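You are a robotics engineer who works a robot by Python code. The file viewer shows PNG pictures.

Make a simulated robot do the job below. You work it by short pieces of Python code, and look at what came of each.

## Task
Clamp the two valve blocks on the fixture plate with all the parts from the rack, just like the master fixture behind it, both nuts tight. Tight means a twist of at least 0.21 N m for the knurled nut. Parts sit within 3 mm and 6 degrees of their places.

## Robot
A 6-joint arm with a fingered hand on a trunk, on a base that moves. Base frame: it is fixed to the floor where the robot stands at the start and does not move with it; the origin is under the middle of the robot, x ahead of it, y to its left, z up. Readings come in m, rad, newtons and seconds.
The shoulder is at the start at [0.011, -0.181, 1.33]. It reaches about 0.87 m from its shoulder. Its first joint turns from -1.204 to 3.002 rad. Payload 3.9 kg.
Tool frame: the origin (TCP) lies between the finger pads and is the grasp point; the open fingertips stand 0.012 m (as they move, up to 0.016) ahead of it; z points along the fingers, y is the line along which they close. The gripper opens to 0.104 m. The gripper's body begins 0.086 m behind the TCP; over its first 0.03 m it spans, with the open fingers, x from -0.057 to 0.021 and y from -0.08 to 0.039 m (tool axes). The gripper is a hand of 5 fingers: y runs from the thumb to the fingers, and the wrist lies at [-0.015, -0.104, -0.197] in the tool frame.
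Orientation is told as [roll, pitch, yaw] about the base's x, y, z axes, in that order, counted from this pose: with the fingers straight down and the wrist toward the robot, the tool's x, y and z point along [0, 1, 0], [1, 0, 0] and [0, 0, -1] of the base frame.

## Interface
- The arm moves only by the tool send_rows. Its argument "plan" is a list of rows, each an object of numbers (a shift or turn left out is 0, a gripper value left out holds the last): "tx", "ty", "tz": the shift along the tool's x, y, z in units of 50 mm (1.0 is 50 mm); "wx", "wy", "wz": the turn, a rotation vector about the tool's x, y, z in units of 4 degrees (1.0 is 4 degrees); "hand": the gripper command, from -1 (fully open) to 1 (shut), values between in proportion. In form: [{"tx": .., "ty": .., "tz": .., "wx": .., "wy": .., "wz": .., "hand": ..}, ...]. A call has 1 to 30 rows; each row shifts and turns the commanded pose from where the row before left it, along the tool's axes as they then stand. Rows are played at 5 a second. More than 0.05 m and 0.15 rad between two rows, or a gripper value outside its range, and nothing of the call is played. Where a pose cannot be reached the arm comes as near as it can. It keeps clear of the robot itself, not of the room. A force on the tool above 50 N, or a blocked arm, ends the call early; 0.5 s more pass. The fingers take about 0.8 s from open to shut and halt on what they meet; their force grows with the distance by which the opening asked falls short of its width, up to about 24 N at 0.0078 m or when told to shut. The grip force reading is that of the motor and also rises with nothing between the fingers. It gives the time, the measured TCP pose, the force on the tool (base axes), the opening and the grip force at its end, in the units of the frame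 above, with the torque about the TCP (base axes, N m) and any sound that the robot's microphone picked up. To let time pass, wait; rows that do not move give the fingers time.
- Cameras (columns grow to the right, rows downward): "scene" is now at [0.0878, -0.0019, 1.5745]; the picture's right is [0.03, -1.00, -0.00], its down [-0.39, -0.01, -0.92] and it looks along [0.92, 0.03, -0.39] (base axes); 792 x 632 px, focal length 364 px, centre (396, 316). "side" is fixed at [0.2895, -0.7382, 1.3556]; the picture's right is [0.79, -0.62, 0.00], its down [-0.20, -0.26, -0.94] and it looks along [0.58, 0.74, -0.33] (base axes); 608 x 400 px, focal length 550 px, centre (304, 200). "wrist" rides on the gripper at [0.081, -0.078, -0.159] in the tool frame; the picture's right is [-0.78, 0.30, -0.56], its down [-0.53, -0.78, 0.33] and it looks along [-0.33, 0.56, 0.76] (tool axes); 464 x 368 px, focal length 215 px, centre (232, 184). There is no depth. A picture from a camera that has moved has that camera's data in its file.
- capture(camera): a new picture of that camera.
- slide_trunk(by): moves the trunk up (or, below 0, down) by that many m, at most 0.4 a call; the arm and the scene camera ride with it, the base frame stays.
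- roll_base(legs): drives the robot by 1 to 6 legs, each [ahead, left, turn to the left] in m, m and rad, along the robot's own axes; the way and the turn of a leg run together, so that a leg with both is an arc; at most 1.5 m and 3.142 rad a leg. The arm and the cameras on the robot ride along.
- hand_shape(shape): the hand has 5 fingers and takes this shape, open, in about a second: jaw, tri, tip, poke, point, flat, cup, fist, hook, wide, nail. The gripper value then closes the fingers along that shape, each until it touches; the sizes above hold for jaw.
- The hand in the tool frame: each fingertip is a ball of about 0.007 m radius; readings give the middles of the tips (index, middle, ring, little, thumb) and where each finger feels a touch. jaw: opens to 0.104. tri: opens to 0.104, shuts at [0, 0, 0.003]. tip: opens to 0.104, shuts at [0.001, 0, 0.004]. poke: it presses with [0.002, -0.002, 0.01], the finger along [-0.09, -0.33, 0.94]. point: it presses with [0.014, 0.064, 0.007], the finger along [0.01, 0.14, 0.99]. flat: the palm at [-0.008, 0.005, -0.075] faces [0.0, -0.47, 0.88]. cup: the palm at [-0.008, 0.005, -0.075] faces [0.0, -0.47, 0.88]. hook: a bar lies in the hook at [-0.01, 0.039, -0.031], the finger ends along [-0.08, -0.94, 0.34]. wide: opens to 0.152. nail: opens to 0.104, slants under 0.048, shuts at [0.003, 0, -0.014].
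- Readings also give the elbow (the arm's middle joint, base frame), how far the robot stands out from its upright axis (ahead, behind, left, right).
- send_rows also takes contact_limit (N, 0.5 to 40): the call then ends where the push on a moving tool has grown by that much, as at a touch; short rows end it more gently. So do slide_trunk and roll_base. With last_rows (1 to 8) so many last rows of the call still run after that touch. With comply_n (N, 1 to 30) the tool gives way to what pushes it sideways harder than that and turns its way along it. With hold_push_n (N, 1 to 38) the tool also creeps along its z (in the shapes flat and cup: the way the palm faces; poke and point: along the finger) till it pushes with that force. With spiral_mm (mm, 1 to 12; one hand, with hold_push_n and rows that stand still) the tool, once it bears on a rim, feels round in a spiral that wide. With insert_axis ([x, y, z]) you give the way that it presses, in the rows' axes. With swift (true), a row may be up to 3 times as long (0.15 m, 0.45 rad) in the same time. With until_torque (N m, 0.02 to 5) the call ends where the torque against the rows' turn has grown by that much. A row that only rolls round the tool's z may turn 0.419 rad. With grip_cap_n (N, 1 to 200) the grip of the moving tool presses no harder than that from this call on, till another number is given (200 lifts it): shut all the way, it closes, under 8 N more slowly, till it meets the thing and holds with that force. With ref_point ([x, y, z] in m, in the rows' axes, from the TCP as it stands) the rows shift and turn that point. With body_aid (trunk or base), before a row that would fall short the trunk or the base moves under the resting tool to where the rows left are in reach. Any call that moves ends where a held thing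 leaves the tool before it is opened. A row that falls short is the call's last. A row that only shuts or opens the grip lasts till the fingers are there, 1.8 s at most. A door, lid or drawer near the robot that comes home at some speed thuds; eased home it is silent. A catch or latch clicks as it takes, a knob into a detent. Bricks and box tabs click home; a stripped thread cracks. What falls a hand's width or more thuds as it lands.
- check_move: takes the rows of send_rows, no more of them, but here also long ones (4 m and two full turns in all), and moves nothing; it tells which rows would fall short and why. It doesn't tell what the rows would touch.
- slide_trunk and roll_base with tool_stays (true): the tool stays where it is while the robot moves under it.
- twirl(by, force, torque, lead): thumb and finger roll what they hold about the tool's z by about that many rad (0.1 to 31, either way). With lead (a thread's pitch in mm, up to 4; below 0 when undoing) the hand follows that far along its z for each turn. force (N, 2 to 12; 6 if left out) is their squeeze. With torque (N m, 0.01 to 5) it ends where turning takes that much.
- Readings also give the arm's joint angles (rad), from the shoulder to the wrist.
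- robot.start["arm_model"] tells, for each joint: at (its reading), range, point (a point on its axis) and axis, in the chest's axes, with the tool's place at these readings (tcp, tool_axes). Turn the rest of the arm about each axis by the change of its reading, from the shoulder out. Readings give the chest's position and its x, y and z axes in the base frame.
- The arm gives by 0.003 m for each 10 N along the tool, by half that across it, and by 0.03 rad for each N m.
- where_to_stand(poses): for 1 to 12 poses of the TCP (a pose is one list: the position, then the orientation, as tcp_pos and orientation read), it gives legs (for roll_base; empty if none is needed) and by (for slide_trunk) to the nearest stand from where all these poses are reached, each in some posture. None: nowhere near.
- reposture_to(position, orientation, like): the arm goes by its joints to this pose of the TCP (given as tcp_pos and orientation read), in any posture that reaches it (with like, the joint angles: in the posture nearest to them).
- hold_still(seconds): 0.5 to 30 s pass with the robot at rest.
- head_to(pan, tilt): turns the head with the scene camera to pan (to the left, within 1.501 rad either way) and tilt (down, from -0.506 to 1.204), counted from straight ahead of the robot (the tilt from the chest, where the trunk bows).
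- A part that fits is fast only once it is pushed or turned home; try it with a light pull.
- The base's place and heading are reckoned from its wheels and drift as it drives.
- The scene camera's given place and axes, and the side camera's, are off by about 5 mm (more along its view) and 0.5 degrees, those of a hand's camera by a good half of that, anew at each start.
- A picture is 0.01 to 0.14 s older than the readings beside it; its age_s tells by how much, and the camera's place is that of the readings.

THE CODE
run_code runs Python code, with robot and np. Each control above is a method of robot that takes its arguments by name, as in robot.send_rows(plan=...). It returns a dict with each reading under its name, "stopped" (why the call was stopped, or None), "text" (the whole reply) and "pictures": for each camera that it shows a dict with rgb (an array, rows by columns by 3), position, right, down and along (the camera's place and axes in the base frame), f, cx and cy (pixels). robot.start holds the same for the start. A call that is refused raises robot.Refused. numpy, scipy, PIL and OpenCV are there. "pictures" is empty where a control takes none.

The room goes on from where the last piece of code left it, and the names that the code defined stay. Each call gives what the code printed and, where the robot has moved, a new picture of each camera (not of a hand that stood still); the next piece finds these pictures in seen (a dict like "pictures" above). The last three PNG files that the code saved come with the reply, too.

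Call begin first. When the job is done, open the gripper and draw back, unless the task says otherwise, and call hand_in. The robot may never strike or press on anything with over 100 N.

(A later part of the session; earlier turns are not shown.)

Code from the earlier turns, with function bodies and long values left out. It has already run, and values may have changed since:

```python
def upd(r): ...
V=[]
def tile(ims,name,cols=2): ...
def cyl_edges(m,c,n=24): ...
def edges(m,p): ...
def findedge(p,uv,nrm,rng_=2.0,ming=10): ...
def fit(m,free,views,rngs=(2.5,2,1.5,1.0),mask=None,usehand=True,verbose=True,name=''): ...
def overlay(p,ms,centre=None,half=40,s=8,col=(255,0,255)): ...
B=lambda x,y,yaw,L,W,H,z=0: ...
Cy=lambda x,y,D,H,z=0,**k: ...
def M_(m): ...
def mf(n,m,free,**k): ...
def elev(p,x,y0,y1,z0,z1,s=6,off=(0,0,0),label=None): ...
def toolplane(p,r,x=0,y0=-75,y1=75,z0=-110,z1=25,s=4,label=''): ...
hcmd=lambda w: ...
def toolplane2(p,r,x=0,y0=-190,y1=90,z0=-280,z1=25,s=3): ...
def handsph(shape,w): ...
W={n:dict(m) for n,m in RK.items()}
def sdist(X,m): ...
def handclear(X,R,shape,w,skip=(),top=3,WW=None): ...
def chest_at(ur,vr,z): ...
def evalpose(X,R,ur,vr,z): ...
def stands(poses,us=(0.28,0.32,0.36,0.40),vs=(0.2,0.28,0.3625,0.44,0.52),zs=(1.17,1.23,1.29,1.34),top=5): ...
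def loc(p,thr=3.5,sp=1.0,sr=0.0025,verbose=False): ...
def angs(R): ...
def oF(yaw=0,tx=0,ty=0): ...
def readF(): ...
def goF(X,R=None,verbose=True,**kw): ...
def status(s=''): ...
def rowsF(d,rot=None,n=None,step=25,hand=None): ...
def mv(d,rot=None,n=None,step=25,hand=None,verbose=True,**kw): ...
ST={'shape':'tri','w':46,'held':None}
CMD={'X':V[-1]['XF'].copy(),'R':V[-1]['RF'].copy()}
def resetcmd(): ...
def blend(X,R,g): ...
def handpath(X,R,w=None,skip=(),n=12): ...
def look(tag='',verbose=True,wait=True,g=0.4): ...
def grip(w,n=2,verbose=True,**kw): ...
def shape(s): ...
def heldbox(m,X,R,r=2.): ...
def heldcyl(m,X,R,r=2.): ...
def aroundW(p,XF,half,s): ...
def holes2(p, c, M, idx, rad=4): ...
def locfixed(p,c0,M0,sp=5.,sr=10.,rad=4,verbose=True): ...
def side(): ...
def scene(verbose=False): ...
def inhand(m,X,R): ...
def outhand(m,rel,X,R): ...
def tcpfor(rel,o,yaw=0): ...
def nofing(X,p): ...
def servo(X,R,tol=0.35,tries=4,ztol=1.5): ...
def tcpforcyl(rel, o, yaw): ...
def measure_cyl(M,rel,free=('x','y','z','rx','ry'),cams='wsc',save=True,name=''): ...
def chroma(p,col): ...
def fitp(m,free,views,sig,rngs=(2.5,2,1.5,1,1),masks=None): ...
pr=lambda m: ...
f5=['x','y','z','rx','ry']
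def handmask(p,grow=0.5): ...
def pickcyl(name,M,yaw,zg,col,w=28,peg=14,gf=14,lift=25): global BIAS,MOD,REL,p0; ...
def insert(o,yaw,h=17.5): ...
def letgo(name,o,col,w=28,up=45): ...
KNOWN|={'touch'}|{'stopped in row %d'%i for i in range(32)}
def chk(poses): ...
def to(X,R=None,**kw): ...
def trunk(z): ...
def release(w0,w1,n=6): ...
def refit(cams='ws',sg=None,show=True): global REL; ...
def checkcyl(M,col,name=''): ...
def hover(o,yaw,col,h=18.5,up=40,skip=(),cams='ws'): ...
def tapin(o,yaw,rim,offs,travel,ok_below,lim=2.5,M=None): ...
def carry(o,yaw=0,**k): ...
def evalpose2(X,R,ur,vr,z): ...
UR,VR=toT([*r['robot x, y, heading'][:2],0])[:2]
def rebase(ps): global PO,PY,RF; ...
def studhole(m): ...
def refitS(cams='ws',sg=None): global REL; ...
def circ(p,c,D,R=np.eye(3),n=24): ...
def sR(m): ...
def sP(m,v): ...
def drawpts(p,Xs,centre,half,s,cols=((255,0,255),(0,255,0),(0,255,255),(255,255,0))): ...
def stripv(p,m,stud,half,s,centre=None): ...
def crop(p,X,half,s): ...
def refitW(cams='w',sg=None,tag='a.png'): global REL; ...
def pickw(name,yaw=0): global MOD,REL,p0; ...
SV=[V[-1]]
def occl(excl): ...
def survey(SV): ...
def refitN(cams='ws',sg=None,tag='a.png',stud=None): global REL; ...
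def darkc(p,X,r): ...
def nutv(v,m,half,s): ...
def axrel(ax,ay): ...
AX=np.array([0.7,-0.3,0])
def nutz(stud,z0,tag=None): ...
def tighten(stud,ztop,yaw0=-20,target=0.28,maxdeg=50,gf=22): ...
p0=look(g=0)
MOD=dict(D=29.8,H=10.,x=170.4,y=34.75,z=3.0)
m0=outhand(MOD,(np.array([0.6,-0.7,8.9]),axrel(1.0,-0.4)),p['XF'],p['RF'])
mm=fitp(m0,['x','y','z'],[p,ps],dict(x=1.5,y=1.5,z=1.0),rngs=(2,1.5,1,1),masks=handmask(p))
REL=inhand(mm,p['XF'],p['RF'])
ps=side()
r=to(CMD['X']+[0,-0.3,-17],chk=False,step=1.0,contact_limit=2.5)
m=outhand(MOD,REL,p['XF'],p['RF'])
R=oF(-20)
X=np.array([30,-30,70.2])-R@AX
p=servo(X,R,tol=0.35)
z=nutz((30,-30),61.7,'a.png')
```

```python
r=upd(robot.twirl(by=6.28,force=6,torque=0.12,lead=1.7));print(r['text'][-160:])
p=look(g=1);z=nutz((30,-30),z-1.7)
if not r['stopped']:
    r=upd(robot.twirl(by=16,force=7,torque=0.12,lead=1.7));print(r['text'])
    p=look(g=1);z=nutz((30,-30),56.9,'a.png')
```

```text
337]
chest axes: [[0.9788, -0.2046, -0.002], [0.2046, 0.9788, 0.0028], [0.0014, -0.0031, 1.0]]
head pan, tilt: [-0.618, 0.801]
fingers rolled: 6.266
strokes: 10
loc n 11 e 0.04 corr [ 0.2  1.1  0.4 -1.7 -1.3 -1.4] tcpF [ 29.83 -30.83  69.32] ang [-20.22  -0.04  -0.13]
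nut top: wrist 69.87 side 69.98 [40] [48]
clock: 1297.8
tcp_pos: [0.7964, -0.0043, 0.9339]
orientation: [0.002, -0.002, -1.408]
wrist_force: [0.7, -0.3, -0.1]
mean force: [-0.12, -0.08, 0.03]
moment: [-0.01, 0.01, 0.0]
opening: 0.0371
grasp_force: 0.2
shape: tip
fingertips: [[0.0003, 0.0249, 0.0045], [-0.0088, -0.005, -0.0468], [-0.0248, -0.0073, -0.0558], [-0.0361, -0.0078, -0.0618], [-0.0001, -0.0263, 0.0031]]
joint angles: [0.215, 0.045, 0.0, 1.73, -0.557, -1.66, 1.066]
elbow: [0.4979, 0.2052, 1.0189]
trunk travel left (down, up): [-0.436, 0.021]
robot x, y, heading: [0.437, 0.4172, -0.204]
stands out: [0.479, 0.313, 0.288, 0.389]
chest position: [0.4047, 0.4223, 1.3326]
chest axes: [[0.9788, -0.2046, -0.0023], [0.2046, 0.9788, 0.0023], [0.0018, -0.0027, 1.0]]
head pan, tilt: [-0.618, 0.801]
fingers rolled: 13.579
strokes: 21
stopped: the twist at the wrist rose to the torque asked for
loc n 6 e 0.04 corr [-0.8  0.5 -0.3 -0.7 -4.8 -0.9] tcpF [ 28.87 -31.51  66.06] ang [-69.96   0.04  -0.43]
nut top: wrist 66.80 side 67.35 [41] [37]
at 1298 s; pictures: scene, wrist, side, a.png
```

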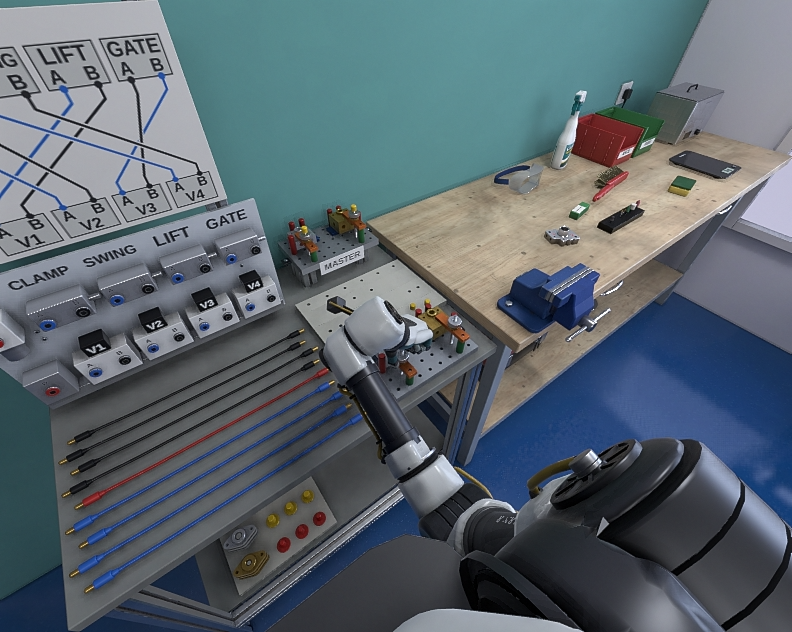

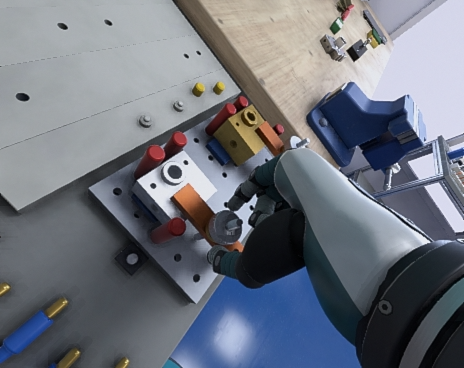

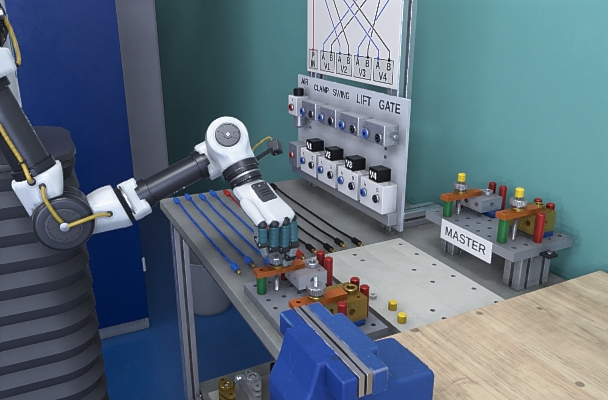

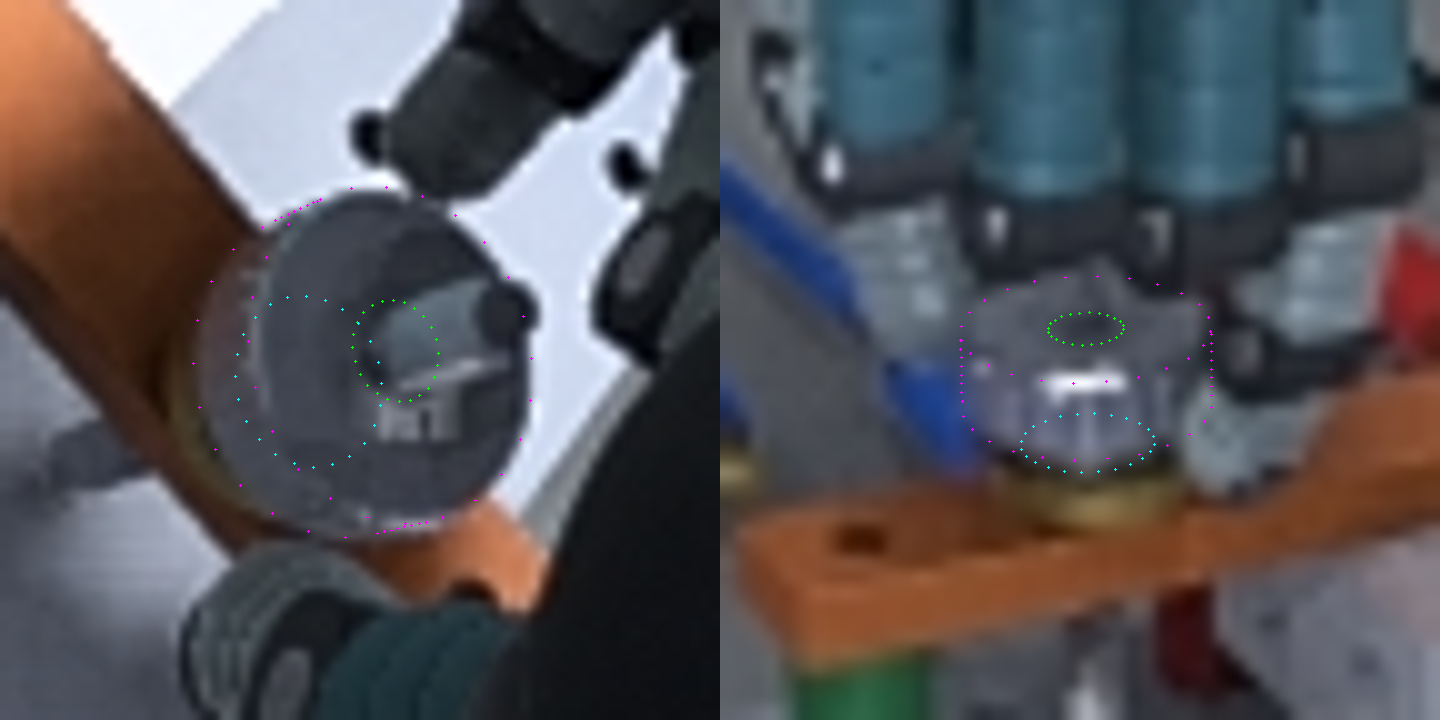

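```python
W['nutL']=Cy(30,-30,30,15,51.9);ST['w']=37
to([30,-30,118],oF(-55),step=6,chk=False,contact_limit=6,w=40)
to([34,-34,122],oF(-20),step=12)
shape('tri');resetcmd()
AX3=np.array([0.3,0.,0])
def goaround(stud,ztop,yaw0):
    R=oF(yaw0);X=np.array([stud[0],stud[1],ztop-1.2])-R@AX3
    print(handclear(X,R,'tri',42,top=4))
    to(X+[0,0,42],R,w=42,step=12,verbose=False);servo(X+[0,0,42],R,tol=0.8,tries=2)
    to(X,R,step=5,chk=False,contact_limit=4);return servo(X,R,tol=0.4)
def twist(target=0.29,maxdeg=50,gf=22):
    M0=np.mean([upd(robot.hold_still(seconds=0.5))['moment'] for i in range(6)],0);print('free moment',M0)
    r=grip(0,n=5,grip_cap_n=gf);print(r.get('touch'),r['moment'])
    a=0;log=[]
    while a<maxdeg:
        mz=log[-1][1] if log else 0
        d=3 if mz<target-0.1 else 1.5;a+=d
        r=upd(robot.send_rows(plan=[{'wz':d/8}]*2+[{}]*2))
        rs=[r]+[upd(robot.hold_still(seconds=0.5)) for i in range(3)]
        mz=np.mean([q['moment'][2] for q in rs])-M0[2];log.append((a,mz));F=np.mean([q['mean force'] for q in rs],0)
        print(a,'yaw %.1f'%angs(readF()[1])[0],'Mz %.3f'%mz,'F',np.round(F,1),'gf',r['grasp_force'],'tips',np.round(np.array(r['fingertips'])[[0,1,4],:2]*1000,1).tolist(),{k:v for q in rs for k,v in q.items() if k not in KNOWN} or '')
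        if mz>=target or r['stopped'] or np.linalg.norm(F)>9: break
        if len(log)>3 and mz<max(l[1] for l in log)-0.09: break
    return log
p=goaround((30,-30),66.9,-20)
z=nutz((30,-30),56.9,'a.png')
```

```text
to [ 30. -30. 118.] m=False clear=None at [ 30.3 -31.3 111.5] [-102.4    -0.18   -0.55] F [-0.3  0.3 -0.7] open 40.2 gf 0.1 stop None {'out of reach, approached as far as the arm can': 'row 9 (row 9: joint 5 at its end (1 is at the shoulder); short by 0.004 m and 0.035 rad)'}
Traceback (most recent call last):
  File "code151", line 2, in <module>
    to([30,-30,118],oF(-55),step=6,chk=False,contact_limit=6,w=40)
    ~~^^^^^^^^^^^^^^^^^^^^^^^^^^^^^^^^^^^^^^^^^^^^^^^^^^^^^^^^^^^^
  File "code56", line 10, in to
    if any('out of reach' in k for k in r): raise Exception(r['text'])
                                            ^^^^^^^^^^^^^^^^^^^^^^^^^^
Exception: clock: 1301.2
tcp_pos: [0.7985, -0.0045, 0.9786]
orientation: [0.01, -0.001, -1.976]
wrist_force: [-0.2, 0.3, -0.7]
moment: [0.01, 0.02, 0.02]
opening: 0.0402
grasp_force: 0.1
shape: tip
fingertips: [[0.0009, 0.0268, 0.0036], [-0.0088, -0.005, -0.0468], [-0.0248, -0.0073, -0.0558], [-0.0361, -0.0078, -0.0618], [0.0003, -0.028, 0.004]]
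joint angles: [0.429, 0.01, 0.0, 1.56, -0.707, -2.009, 1.464]
elbow: [0.5639, 0.2037, 1.0456]
out of reach, approached as far as the arm can: row 9 (row 9: joint 5 at its end (1 is at the shoulder); short by 0.004 m and 0.035 rad)
joints allow a turn about the tool's z of: [0.0, -3.316]
trunk travel left (down, up): [-0.436, 0.021]
robot x, y, heading: [0.437, 0.4172, -0.204]
stands out: [0.509, 0.313, 0.288, 0.392]
chest position: [0.4052, 0.4225, 1.3327]
chest axes: [[0.9788, -0.2046, -0.0027], [0.2046, 0.9788, 0.0022], [0.0022, -0.0027, 1.0]]
head pan, tilt: [-0.618, 0.801]
at 1301 s; pictures: scene, wrist, side
```

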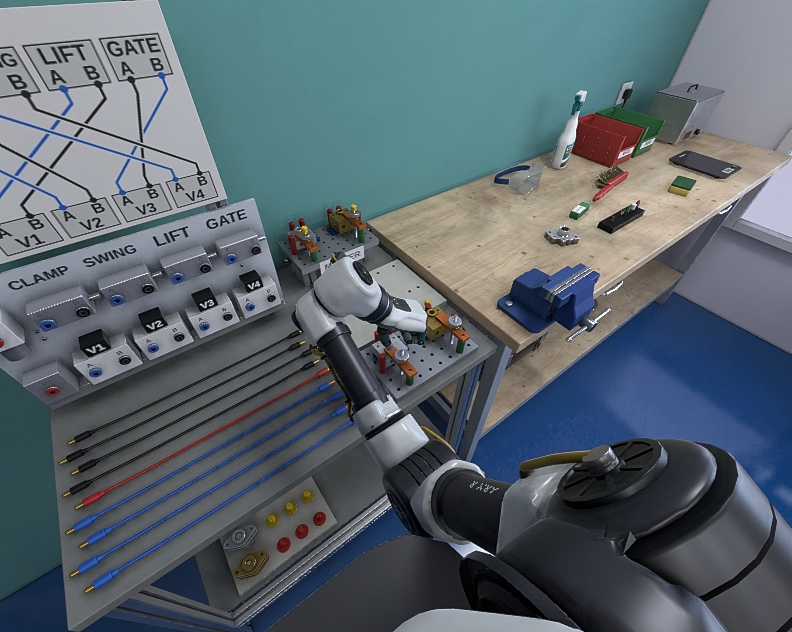

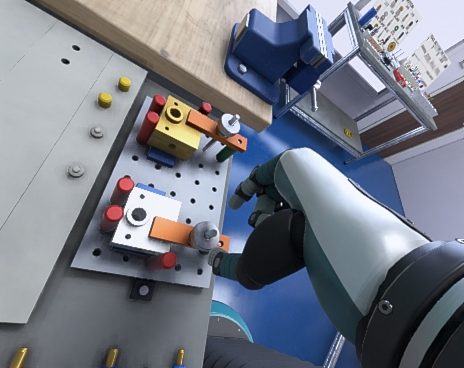

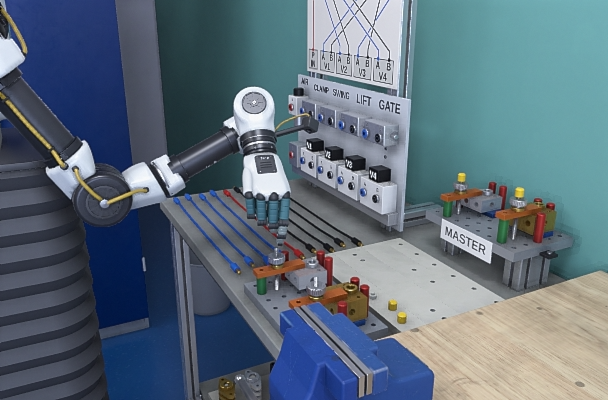

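```python
resetcmd()
to([30,-31,112],oF(-85),chk=False,verbose=False);upd(robot.send_rows(plan=[{},{}]));resetcmd();look(g=0.7)
to([34,-34,122],oF(-20),step=12);resetcmd()
shape('tri');resetcmd()
AX3=np.array([0.3,0.,0])
def goaround(stud,ztop,yaw0):
    R=oF(yaw0);X=np.array([stud[0],stud[1],ztop-1.2])-R@AX3
    print(handclear(X,R,'tri',42,top=4))
    to(X+[0,0,42],R,w=42,step=12,verbose=False);servo(X+[0,0,42],R,tol=0.8,tries=2)
    to(X,R,step=5,chk=False,contact_limit=4);return servo(X,R,tol=0.4)
def twist(target=0.29,maxdeg=50,gf=22):
    M0=np.mean([upd(robot.hold_still(seconds=0.5))['moment'] for i in range(6)],0);print('free moment',M0)
    r=grip(0,n=5,grip_cap_n=gf);print(r.get('touch'),r['moment'])
    a=0;log=[]
    while a<maxdeg:
        mz=log[-1][1] if log else 0
        d=3 if mz<target-0.1 else 1.5;a+=d
        r=upd(robot.send_rows(plan=[{'wz':d/8}]*2+[{}]*2))
        rs=[r]+[upd(robot.hold_still(seconds=0.5)) for i in range(3)]
        mz=np.mean([q['moment'][2] for q in rs])-M0[2];log.append((a,mz));F=np.mean([q['mean force'] for q in rs],0)
        print(a,'yaw %.1f'%angs(readF()[1])[0],'Mz %.3f'%mz,'F',np.round(F,1),'gf',r['grasp_force'],'tips',np.round(np.array(r['fingertips'])[[0,1,4],:2]*1000,1).tolist(),{k:v for q in rs for k,v in q.items() if k not in KNOWN} or '')
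        if mz>=target or r['stopped'] or np.linalg.norm(F)>9: break
        if len(log)>3 and mz<max(l[1] for l in log)-0.09: break
    resetcmd()
    return log
p=goaround((30,-30),66.9,-20)
z=nutz((30,-30),56.9,'a.png')
```

```text
loc n 8 e 0.05 corr [-0.  -0.1  1.2  0.8 -0.8 -3.5] tcpF [ 30.55 -30.51 112.52] ang [-85.28  -0.02   0.23]
to [ 34. -34. 122.] m=0.18 clear=(28.3, 'studL', 'thumb') at [ 33.3 -34.2 120.1] [-20.07  -0.18   0.19] F [-0.2  0.2  0.9] open 40.2 gf 0.1 stop None 
[(6.0, 'nutL', 'thumb'), (9.9, 'strapL', 'index'), (12.7, 'washL', 'thumb'), (14.2, 'gL', 'thumb')]
servo 1 err [ 0.17 -0.53 -0.1 ] n 13 cmd-X [-0.09 -0.02 -0.03]
to [ 29.9 -30.3  65.7] m=False clear=None at [ 30.7 -30.5  64.7] [-20.13  -0.1    0.22] F [-0.6 -0.  -0.1] open 41.9 gf 0.0 stop None 
servo 1 err [ 0.04  0.07 -0.55] n 13 cmd-X [ 0.03 -0.01 -0.07]
nut top: wrist 66.90 side 67.23 [50] [48]
at 1315 s; pictures: scene, wrist, side, a.png
```

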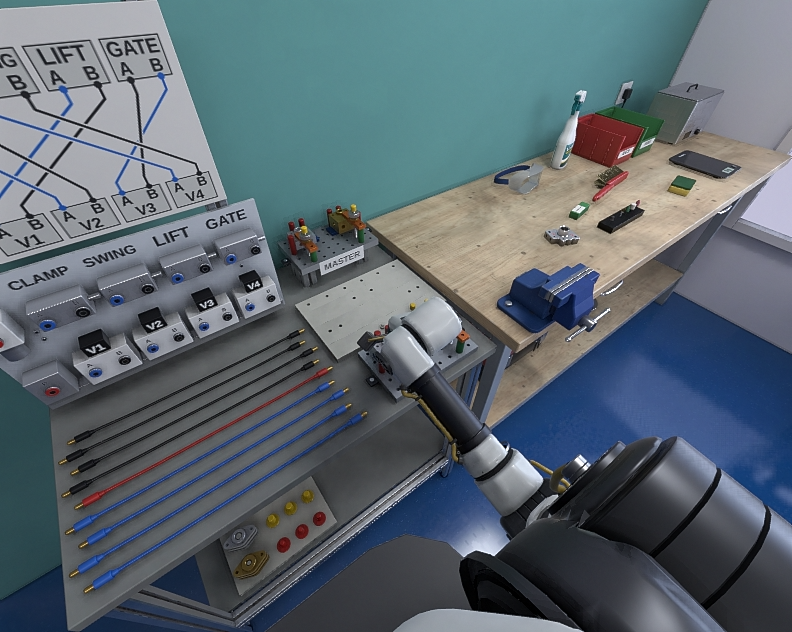

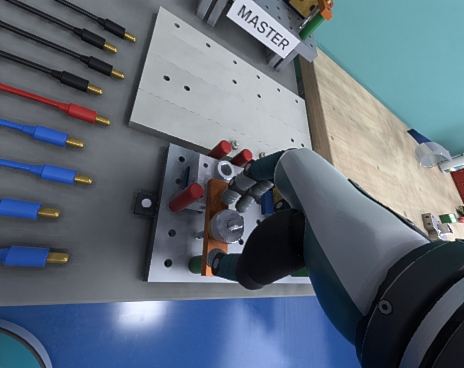

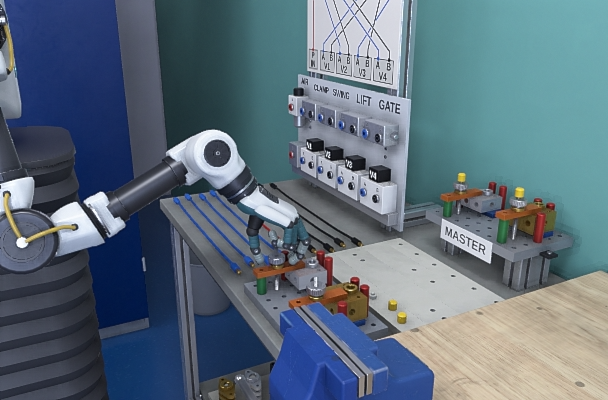

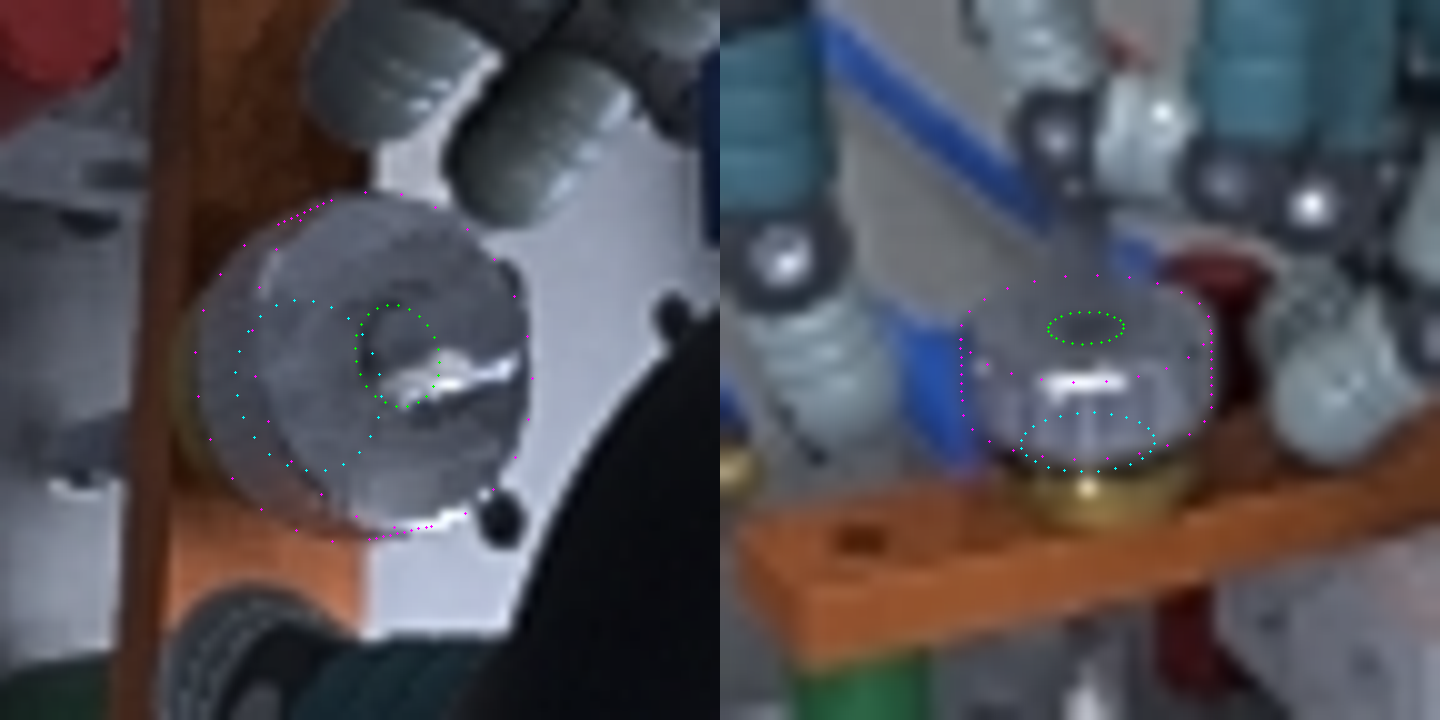

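```python
logL=twist(0.29,50)
p=look(g=0)
```

```text
free moment [-0.005  -0.005   0.0083]
grip at [ 30.2 -30.5  65.1] [-19.67   0.13   0.2 ] F [0.2 0.4 0. ] open 22.5 gf 15.5 stop None 
   tips [[9.5, 17.4, 3.8], [-8.2, 17.8, 4.7], [0.2, -19.7, 3.5]]
[[0.008, 0.0128, 0.0038], [-0.0077, 0.0133, 0.0042], None, None, [-0.0002, -0.0151, 0.0025]] [-0.02, -0.03, -0.02]
3 yaw -22.7 Mz -0.018 F [ 1.3  1.8 -0.2] gf 20.7 tips [[10.2, 17.0], [-8.2, 17.9], [0.0, -18.7]] 
6 yaw -25.7 Mz 0.017 F [ 1.   4.4 -0.1] gf 21.9 tips [[9.7, 17.0], [-9.4, 18.4], [0.0, -18.7]] 
9 yaw -28.3 Mz 0.077 F [1.8 2.6 0.1] gf 22.4 tips [[9.7, 17.0], [-9.4, 18.4], [-0.7, -19.0]] 
12 yaw -31.2 Mz 0.159 F [ 2.2  2.3 -0.1] gf 22.1 tips [[10.8, 16.6], [-9.4, 18.4], [-1.1, -18.5]] 
15 yaw -34.4 Mz 0.189 F [1.9 2.6 0.5] gf 21.8 tips [[10.1, 16.4], [-8.4, 18.5], [-0.3, -19.5]] 
18 yaw -37.3 Mz 0.199 F [2.  2.9 0. ] gf 21.9 tips [[8.1, 17.8], [-8.7, 17.3], [1.6, -18.3]] 
19.5 yaw -38.8 Mz 0.157 F [2.1 2.6 0.1] gf 22.0 tips [[8.1, 17.8], [-8.7, 17.3], [-0.6, -18.9]] 
22.5 yaw -42.0 Mz 0.184 F [2.3 4.2 0.2] gf 22.6 tips [[9.0, 15.4], [-9.0, 18.5], [-0.7, -19.2]] 
25.5 yaw -44.9 Mz 0.209 F [ 3.3  3.7 -0.1] gf 21.5 tips [[9.0, 15.4], [-9.0, 16.9], [0.3, -20.2]] 
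27.0 yaw -46.0 Mz 0.204 F [ 3.2  3.7 -0. ] gf 21.8 tips [[9.0, 15.4], [-9.0, 16.9], [0.3, -20.2]] 
28.5 yaw -47.8 Mz 0.199 F [ 1.1  4.6 -0. ] gf 22.1 tips [[9.0, 15.4], [-9.0, 16.9], [0.3, -20.2]] 
30.0 yaw -49.2 Mz 0.197 F [1.2 6.3 0.7] gf 22.3 tips [[9.0, 15.4], [-9.0, 16.9], [0.3, -20.2]] 
31.5 yaw -50.6 Mz 0.227 F [1.8 2.7 0.4] gf 22.0 tips [[9.0, 15.4], [-8.6, 16.7], [0.3, -20.2]] 
33.0 yaw -52.1 Mz 0.229 F [ 2.8  2.8 -0.2] gf 22.1 tips [[9.0, 15.4], [-8.6, 16.7], [0.3, -20.2]] 
34.5 yaw -53.3 Mz 0.239 F [ 3.   3.8 -0.1] gf 21.6 tips [[7.9, 15.7], [-8.6, 16.7], [0.3, -20.2]] 
36.0 yaw -55.3 Mz 0.244 F [ 3.   4.1 -0.2] gf 21.8 tips [[7.9, 15.7], [-8.6, 16.7], [0.3, -20.2]] 
37.5 yaw -56.6 Mz 0.204 F [2.8 3.7 0.2] gf 21.8 tips [[7.9, 15.7], [-8.6, 16.7], [-0.4, -19.3]] 
39.0 yaw -58.1 Mz 0.237 F [2.9 3.9 0.2] gf 21.9 tips [[9.3, 16.3], [-8.5, 17.2], [-0.4, -19.3]] 
40.5 yaw -59.4 Mz 0.247 F [ 2.6  3.4 -0.1] gf 22.7 tips [[9.3, 16.3], [-8.5, 17.2], [0.2, -19.3]] 
42.0 yaw -61.2 Mz 0.254 F [ 2.1  3.5 -0.1] gf 22.3 tips [[9.3, 16.3], [-8.5, 17.2], [0.0, -19.1]] 
43.5 yaw -62.5 Mz 0.244 F [1.9 2.9 0.8] gf 21.8 tips [[9.3, 16.3], [-8.5, 17.2], [1.2, -19.5]] 
45.0 yaw -64.3 Mz 0.267 F [ 2.6  4.4 -0. ] gf 22.1 tips [[9.3, 16.3], [-8.5, 17.2], [-0.9, -18.2]] 
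46.5 yaw -65.5 Mz 0.252 F [2.  4.4 0.9] gf 22.3 tips [[9.3, 16.3], [-8.5, 17.2], [-0.5, -19.1]] 
48.0 yaw -67.4 Mz 0.272 F [ 3.1  3.8 -0.1] gf 22.3 tips [[9.3, 16.3], [-8.5, 17.2], [-0.5, -19.1]] 
49.5 yaw -68.6 Mz 0.257 F [1.6 3.2 1.2] gf 21.9 tips [[8.2, 15.6], [-8.5, 17.2], [1.0, -18.9]] 
51.0 yaw -70.3 Mz 0.237 F [2.4 4.  0.9] gf 22.2 tips [[8.2, 15.6], [-8.5, 17.2], [-0.1, -19.9]] 
loc n 6 e 0.08 corr [-2.1 -0.2  0.4 -0.9 -3.6 -1.1] tcpF [ 30.05 -30.56  64.48] ang [-70.41   0.12  -0.44]
at 1384 s; pictures: scene, wrist, side
```

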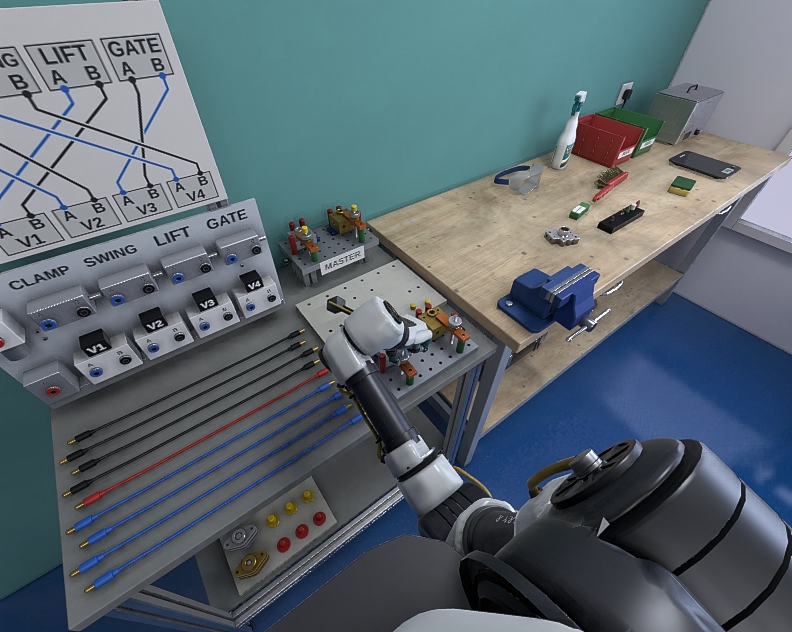

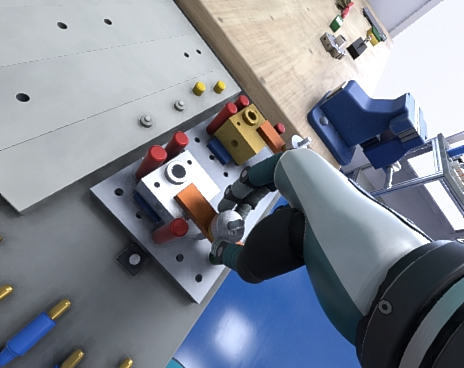

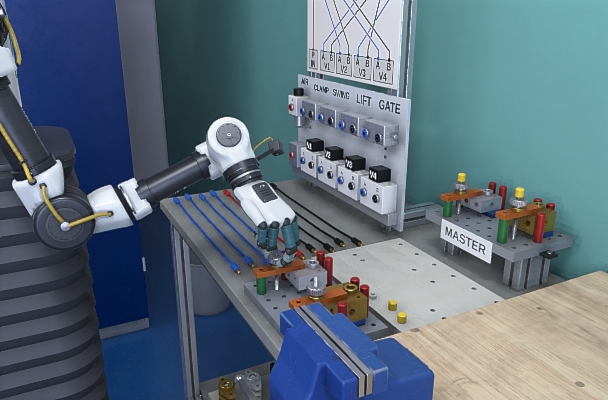

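```python
def regrip(stud,ztop,yaw0):
    release(23,42);resetcmd();look(g=0.7,verbose=False)
    R=oF(yaw0);X=np.array([stud[0],stud[1],ztop-1.2])-R@AX3
    to(X,R,chk=False,contact_limit=5);return servo(X,R,tol=0.4)
AX3=np.array([0.3,-0.3,0])
p=regrip((30,-30),66.8,-20)
logL2=twist(0.30,45)
release(23,42);resetcmd();p=look(g=0.7);z=nutz((30,-30),56.8,'a.png')
```

```text
release at [ 29.9 -30.7  65.7] [-70.43   0.15  -0.07] F [ 0.3  0.3 -0. ] open 42.7 gf 0.1 stop None 
to [ 30.2 -30.4  65.6] m=False clear=None at [ 29.4 -30.7  64.3] [-20.18   0.2    0.05] F [ 0.5 -0.7  0.5] open 42.7 gf 0.1 stop None 
servo 2 err [ 0.34 -0.08 -0.7 ] n 10 cmd-X [-0.07 -0.04 -0.13]
free moment [-0.0067 -0.0033 -0.01  ]
grip at [ 29.6 -31.   65. ] [-19.9   -0.08  -0.4 ] F [-0.6 -0.2  0.1] open 22.0 gf 15.3 stop None 
   tips [[9.0, 17.2, 4.8], [-8.9, 16.9, 2.8], [-1.0, -20.2, 2.6]]
[[0.0082, 0.0124, 0.0043], [-0.0064, 0.0128, 0.0032], None, None, [0.0012, -0.0153, 0.003]] [-0.03, -0.03, 0.0]
3 yaw -23.0 Mz 0.033 F [-0.6  0.2 -0. ] gf 20.6 tips [[7.5, 18.0], [-9.1, 18.1], [-0.5, -19.9]] 
6 yaw -25.8 Mz 0.050 F [-0.1 -0.1 -0.1] gf 21.5 tips [[9.4, 17.3], [-9.3, 18.2], [0.0, -19.6]] 
9 yaw -28.8 Mz 0.102 F [-0.   0.4 -0.1] gf 21.9 tips [[9.4, 17.3], [-9.3, 18.2], [-1.6, -19.6]] 
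12 yaw -31.8 Mz 0.198 F [-0.5  3.6  0. ] gf 21.7 tips [[9.4, 17.3], [-7.8, 17.5], [0.0, -18.5]] 
15 yaw -34.5 Mz 0.200 F [1.5 2.1 0.2] gf 22.2 tips [[9.4, 17.3], [-8.0, 17.2], [0.0, -18.5]] 
16.5 yaw -36.1 Mz 0.242 F [ 1.8  1.6 -0.1] gf 22.2 tips [[9.2, 16.0], [-8.0, 17.2], [0.0, -18.5]] 
18.0 yaw -37.4 Mz 0.258 F [ 1.6  2.7 -0. ] gf 22.4 tips [[8.5, 16.4], [-9.0, 17.6], [0.0, -18.5]] 
19.5 yaw -39.0 Mz 0.268 F [ 0.8  3.7 -0. ] gf 21.9 tips [[8.5, 16.4], [-8.9, 17.2], [0.0, -18.5]] 
21.0 yaw -40.3 Mz 0.273 F [0.7 0.6 0.8] gf 22.3 tips [[8.5, 16.4], [-9.5, 18.3], [0.0, -18.5]] 
22.5 yaw -42.1 Mz 0.310 F [1.6 1.9 1.6] gf 21.9 tips [[8.5, 16.4], [-9.3, 16.8], [0.0, -18.5]] 
release at [ 30.3 -29.3  64.7] [-42.41   0.08   0.  ] F [0.4 0.6 0.6] open 41.7 gf 0.1 stop None 
loc n 13 e 0.05 corr [-0.4 -1.1 -0.4 -1.6 -1.5 -1.5] tcpF [ 29.96 -30.05  64.29] ang [-42.59   0.12  -0.01]
nut top: wrist 66.74 side 67.04 [43] [50]
at 1425 s; pictures: scene, wrist, side, a.png
```

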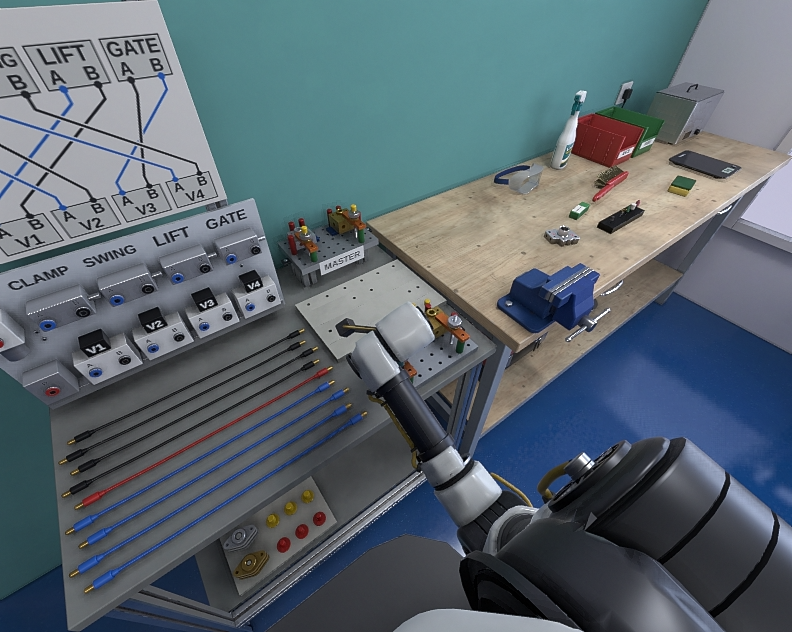

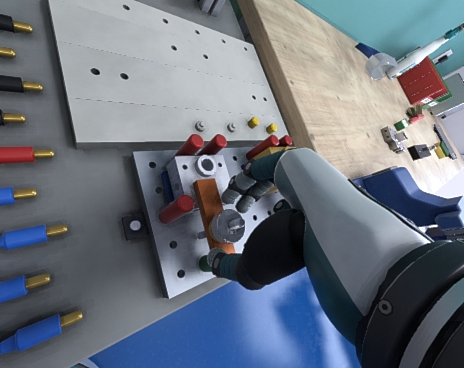

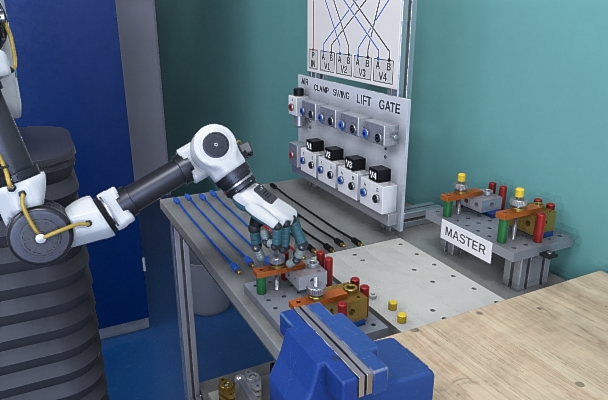

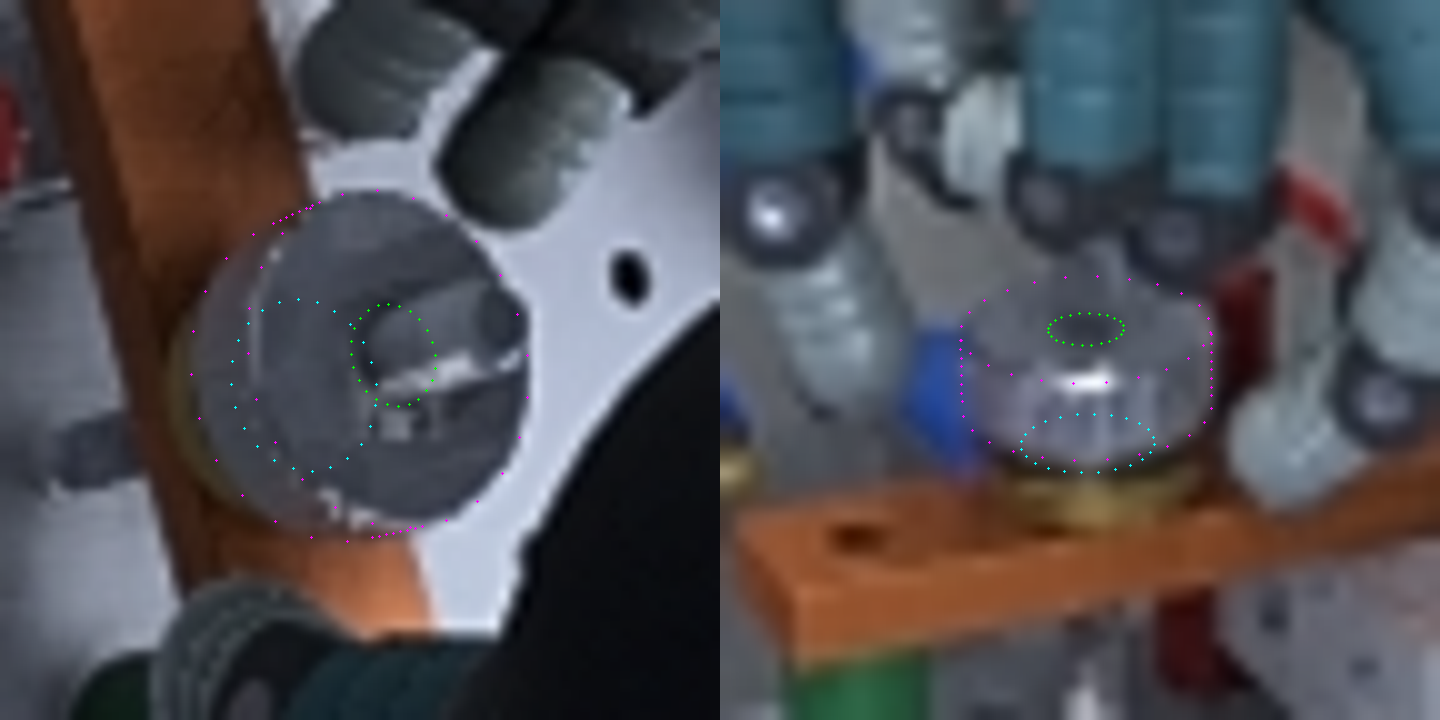

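```python
to(CMD['X']+[0,0,56],step=6,chk=False,contact_limit=5)
to([30,-180,125],oF(-20),step=15)
p=goaround((30,-180),78.8,-20)
logR=twist(0.30,48)
release(23,42);resetcmd();p=look(g=0.7);z=nutz((30,-180),68.8,'a.png')
```

```text
to [ 30.1 -29.8 120.4] m=False clear=None at [ 30.4 -31.  121.9] [-42.41   0.08   0.  ] F [0.4 0.2 0.6] open 42.0 gf 0.1 stop None 
to [  30. -180.  125.] m=0.36 clear=(25.6, 'studR', 'middle') at [  29.7 -181.5  125.8] [-20.07  -0.14   0.29] F [0.  1.  0.7] open 42.0 gf 0.0 stop None 
[(5.7, 'nutR', 'thumb'), (9.8, 'strapR', 'index'), (12.4, 'washR', 'thumb'), (13.0, 'pin5', 'middle')]
servo 1 err [-0.09  0.3   0.3 ] n 21 cmd-X [ 0.08  0.1  -0.1 ]
to [  30.2 -180.4   77.6] m=False clear=None at [  32.1 -182.4   77. ] [-20.18  -0.14   0.29] F [-0.6 -0.5  0.2] open 42.0 gf 0.1 stop None 
servo 3 err [0.24 0.56 0.16] n 20 cmd-X [ 0.23  0.15 -0.01]
free moment [0.0033 0.005  0.0017]
grip at [  31.4 -179.    77.1] [-20.13   0.06   0.16] F [-0.1  0.   0. ] open 21.3 gf 15.2 stop None 
   tips [[9.0, 17.4, 4.0], [-8.7, 16.9, 4.3], [0.1, -19.1, 3.5]]
[[0.0075, 0.0126, 0.004], [-0.0071, 0.0129, 0.0038], None, None, [0.0, -0.0138, 0.0031]] [0.02, 0.0, -0.01]
3 yaw -23.0 Mz 0.036 F [-1.   1.7 -0.2] gf 15.0 tips [[9.2, 15.9], [-9.0, 17.9], [-1.2, -19.6]] 
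6 yaw -25.6 Mz 0.113 F [ 0.4  0.9 -0. ] gf 21.6 tips [[9.6, 17.1], [-9.2, 17.6], [-1.2, -19.6]] 
9 yaw -28.6 Mz 0.206 F [0.3 3.3 0.3] gf 22.3 tips [[9.4, 16.6], [-9.3, 16.7], [-2.4, -18.8]] 
10.5 yaw -29.9 Mz 0.268 F [0.2 3.6 0.1] gf 22.4 tips [[9.4, 16.6], [-9.3, 16.7], [-1.6, -18.9]] 
12.0 yaw -31.1 Mz 0.271 F [ 0.3 -0.1 -0. ] gf 21.7 tips [[9.4, 16.6], [-8.8, 17.4], [-2.1, -18.8]] 
13.5 yaw -33.0 Mz 0.283 F [ 0.1 -0.   0.1] gf 21.3 tips [[9.1, 15.7], [-8.8, 17.4], [0.0, -18.7]] 
15.0 yaw -34.0 Mz 0.296 F [1.7 0.8 0.1] gf 21.5 tips [[9.3, 16.3], [-8.8, 17.4], [0.0, -18.7]] 
16.5 yaw -35.8 Mz 0.303 F [2.  1.8 0.2] gf 21.6 tips [[9.3, 16.3], [-8.8, 17.4], [0.0, -18.7]] 
release at [  30.5 -179.2   77. ] [-36.28   0.01   0.21] F [ 0.3  0.5 -0.1] open 43.2 gf 0.0 stop None 
loc n 18 e 0.05 corr [-0.8  0.7  1.5  1.2 -0.5 -1.8] tcpF [  29.48 -179.79   77.93] ang [-36.48   0.09   0.24]
nut top: wrist 78.78 side 79.48 [44] [49]
at 1468 s; pictures: scene, wrist, side, a.png
```

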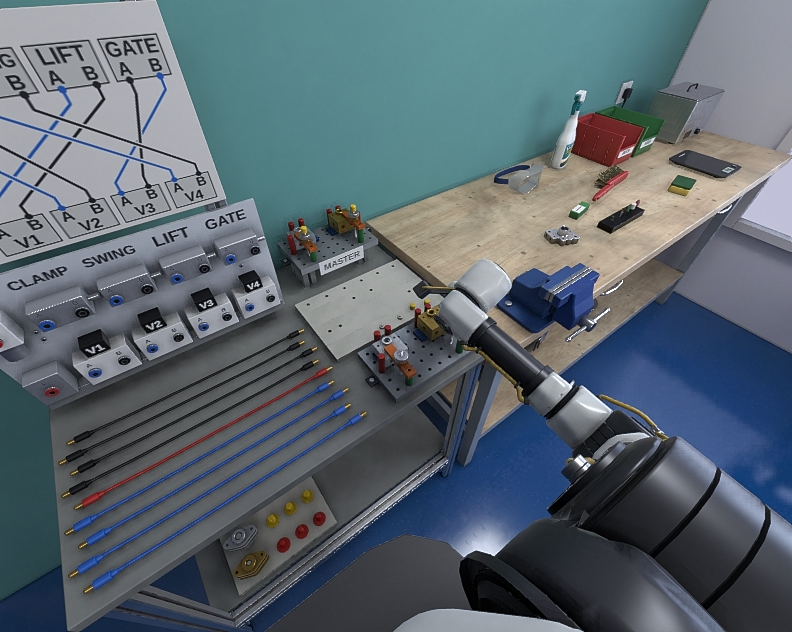

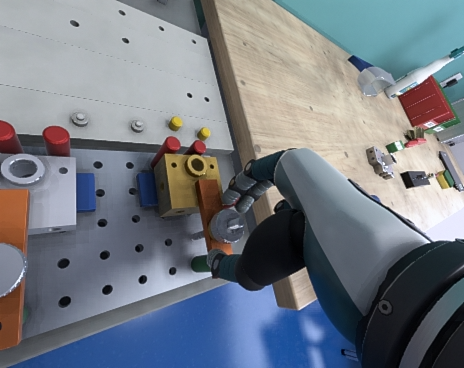

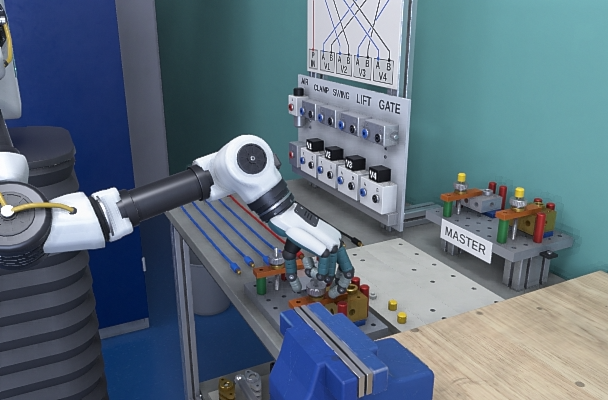

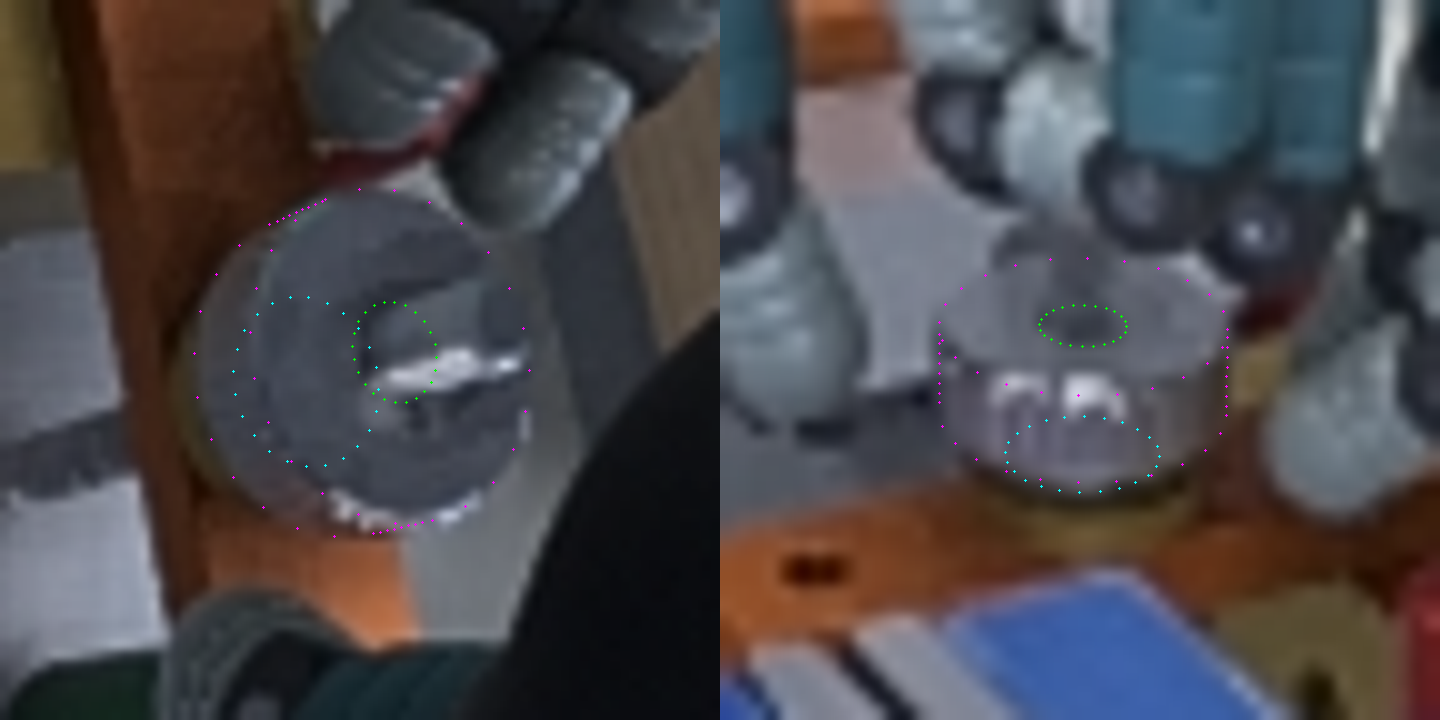

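```python
to(CMD['X']+[0,0,56],step=6,chk=False,contact_limit=5)
to([165,-185,100+25],oF(-25),step=15,verbose=False)
shape('tip');resetcmd()
to([172,-195,70],oF(-25),step=15,w=28)
p=look();ps=side()
CAP={}
for k in ['cap0','cap1']:
    m=fitp(W[k],['x','y','H','D'],[p,ps]+SV[:5]+[V[-3]],dict(x=2,y=2,H=2,D=1),masks=None);CAP[k]=m;print(k,pr(m))
    for yaw in (10,0,-20,-35,-50,-70):
        X=np.array([m['x'],m['y'],12.])
        print(k,yaw,handclear(X,oF(yaw),'tip',26,skip=('rack',k),top=2),[np.round(evalpose(X,oF(yaw),UR,VR,z)[:2],3).tolist() for z in (1.24,1.28,1.335)])
tile([overlay(p,list(CAP.values()),centre=[174,-200,5],half=45,s=8),overlay(ps,list(CAP.values()),centre=[174,-200,5],half=24,s=15)],'a.png',2)
```

```text
to [  29.8 -179.6  133.7] m=False clear=None at [  30.2 -180.4  135. ] [-36.28   0.01   0.21] F [-0.1  0.1 -0.1] open 43.2 gf 0.1 stop None 
to [ 172. -195.   70.] m=0.78 clear=(21.0, 'pin4', 'thumb') at [ 171.5 -196.3   67.8] [-25.34   0.13   0.  ] F [-0.1  0.8 -0.7] open 33.9 gf 2.8 stop None 
loc n 13 e 0.08 corr [-0.5  0.2  2.7  0.4  1.9 -2.3] tcpF [ 171.84 -196.03   69.68] ang [-25.52   0.15   0.07]
cap0 {'x': 178.89, 'y': -180.58, 'z': -2.0, 'D': 14.45, 'H': 12.62, '_n': [40, 40, 40, 40, 40, 39, 40, 40]}
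cap0 10 [(8.8, 'pin4', 'thumb'), (16.9, 'plate', 'thumb')] [[0.776, 0.028], [0.831, 0.028], [0.376, 0.028]]
cap0 0 [(9.2, 'pin4', 'thumb'), (16.6, 'plate', 'thumb')] [[0.809, 0.039], [0.918, 0.039], [0.661, 0.039]]
cap0 -20 [(15.7, 'pin3', 'thumb'), (15.7, 'pin4', 'thumb')] [[0.814, 0.039], [0.871, 0.039], [0.797, 0.039]]
cap0 -35 [(18.2, 'pin3', 'thumb'), (20.1, 'plate', 'thumb')] [[0.778, 0.039], [0.815, 0.039], [0.775, 0.039]]
cap0 -50 [(19.7, 'cap1', 'index'), (21.6, 'pin4', 'little')] [[0.723, 0.039], [0.759, 0.039], [0.693, 0.039]]
cap0 -70 [(11.1, 'pin4', 'little'), (12.5, 'cap1', 'index')] [[0.637, 0.039], [0.697, 0.039], [0.428, 0.039]]
cap1 {'x': 168.47, 'y': -220.97, 'z': -2.0, 'D': 14.49, 'H': 12.51, '_n': [29, 40, 40, 40, 40, 40, 40, 34]}
cap1 10 [(7.7, 'plate', 'thumb'), (16.4, 'vice', 'body')] [[0.8, -0.001], [0.607, -0.001], [-1, 0]]
cap1 0 [(7.5, 'plate', 'thumb'), (16.7, 'vice', 'body')] [[0.84, 0.009], [0.793, 0.008], [-1, 0]]
cap1 -20 [(8.5, 'plate', 'thumb'), (14.6, 'pin4', 'thumb')] [[0.859, 0.034], [0.933, 0.034], [0.665, 0.034]]
cap1 -35 [(10.6, 'plate', 'thumb'), (13.2, 'pin4', 'thumb')] [[0.827, 0.035], [0.886, 0.035], [0.678, 0.035]]
cap1 -50 [(13.8, 'plate', 'thumb'), (16.1, 'pin4', 'thumb')] [[0.772, 0.039], [0.831, 0.039], [0.597, 0.039]]
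cap1 -70 [(11.5, 'cap0', 'thumb'), (19.5, 'plate', 'thumb')] [[0.689, 0.039], [0.684, 0.039], [0.271, 0.039]]
at 1476 s; pictures: scene, wrist, side, a.png
```

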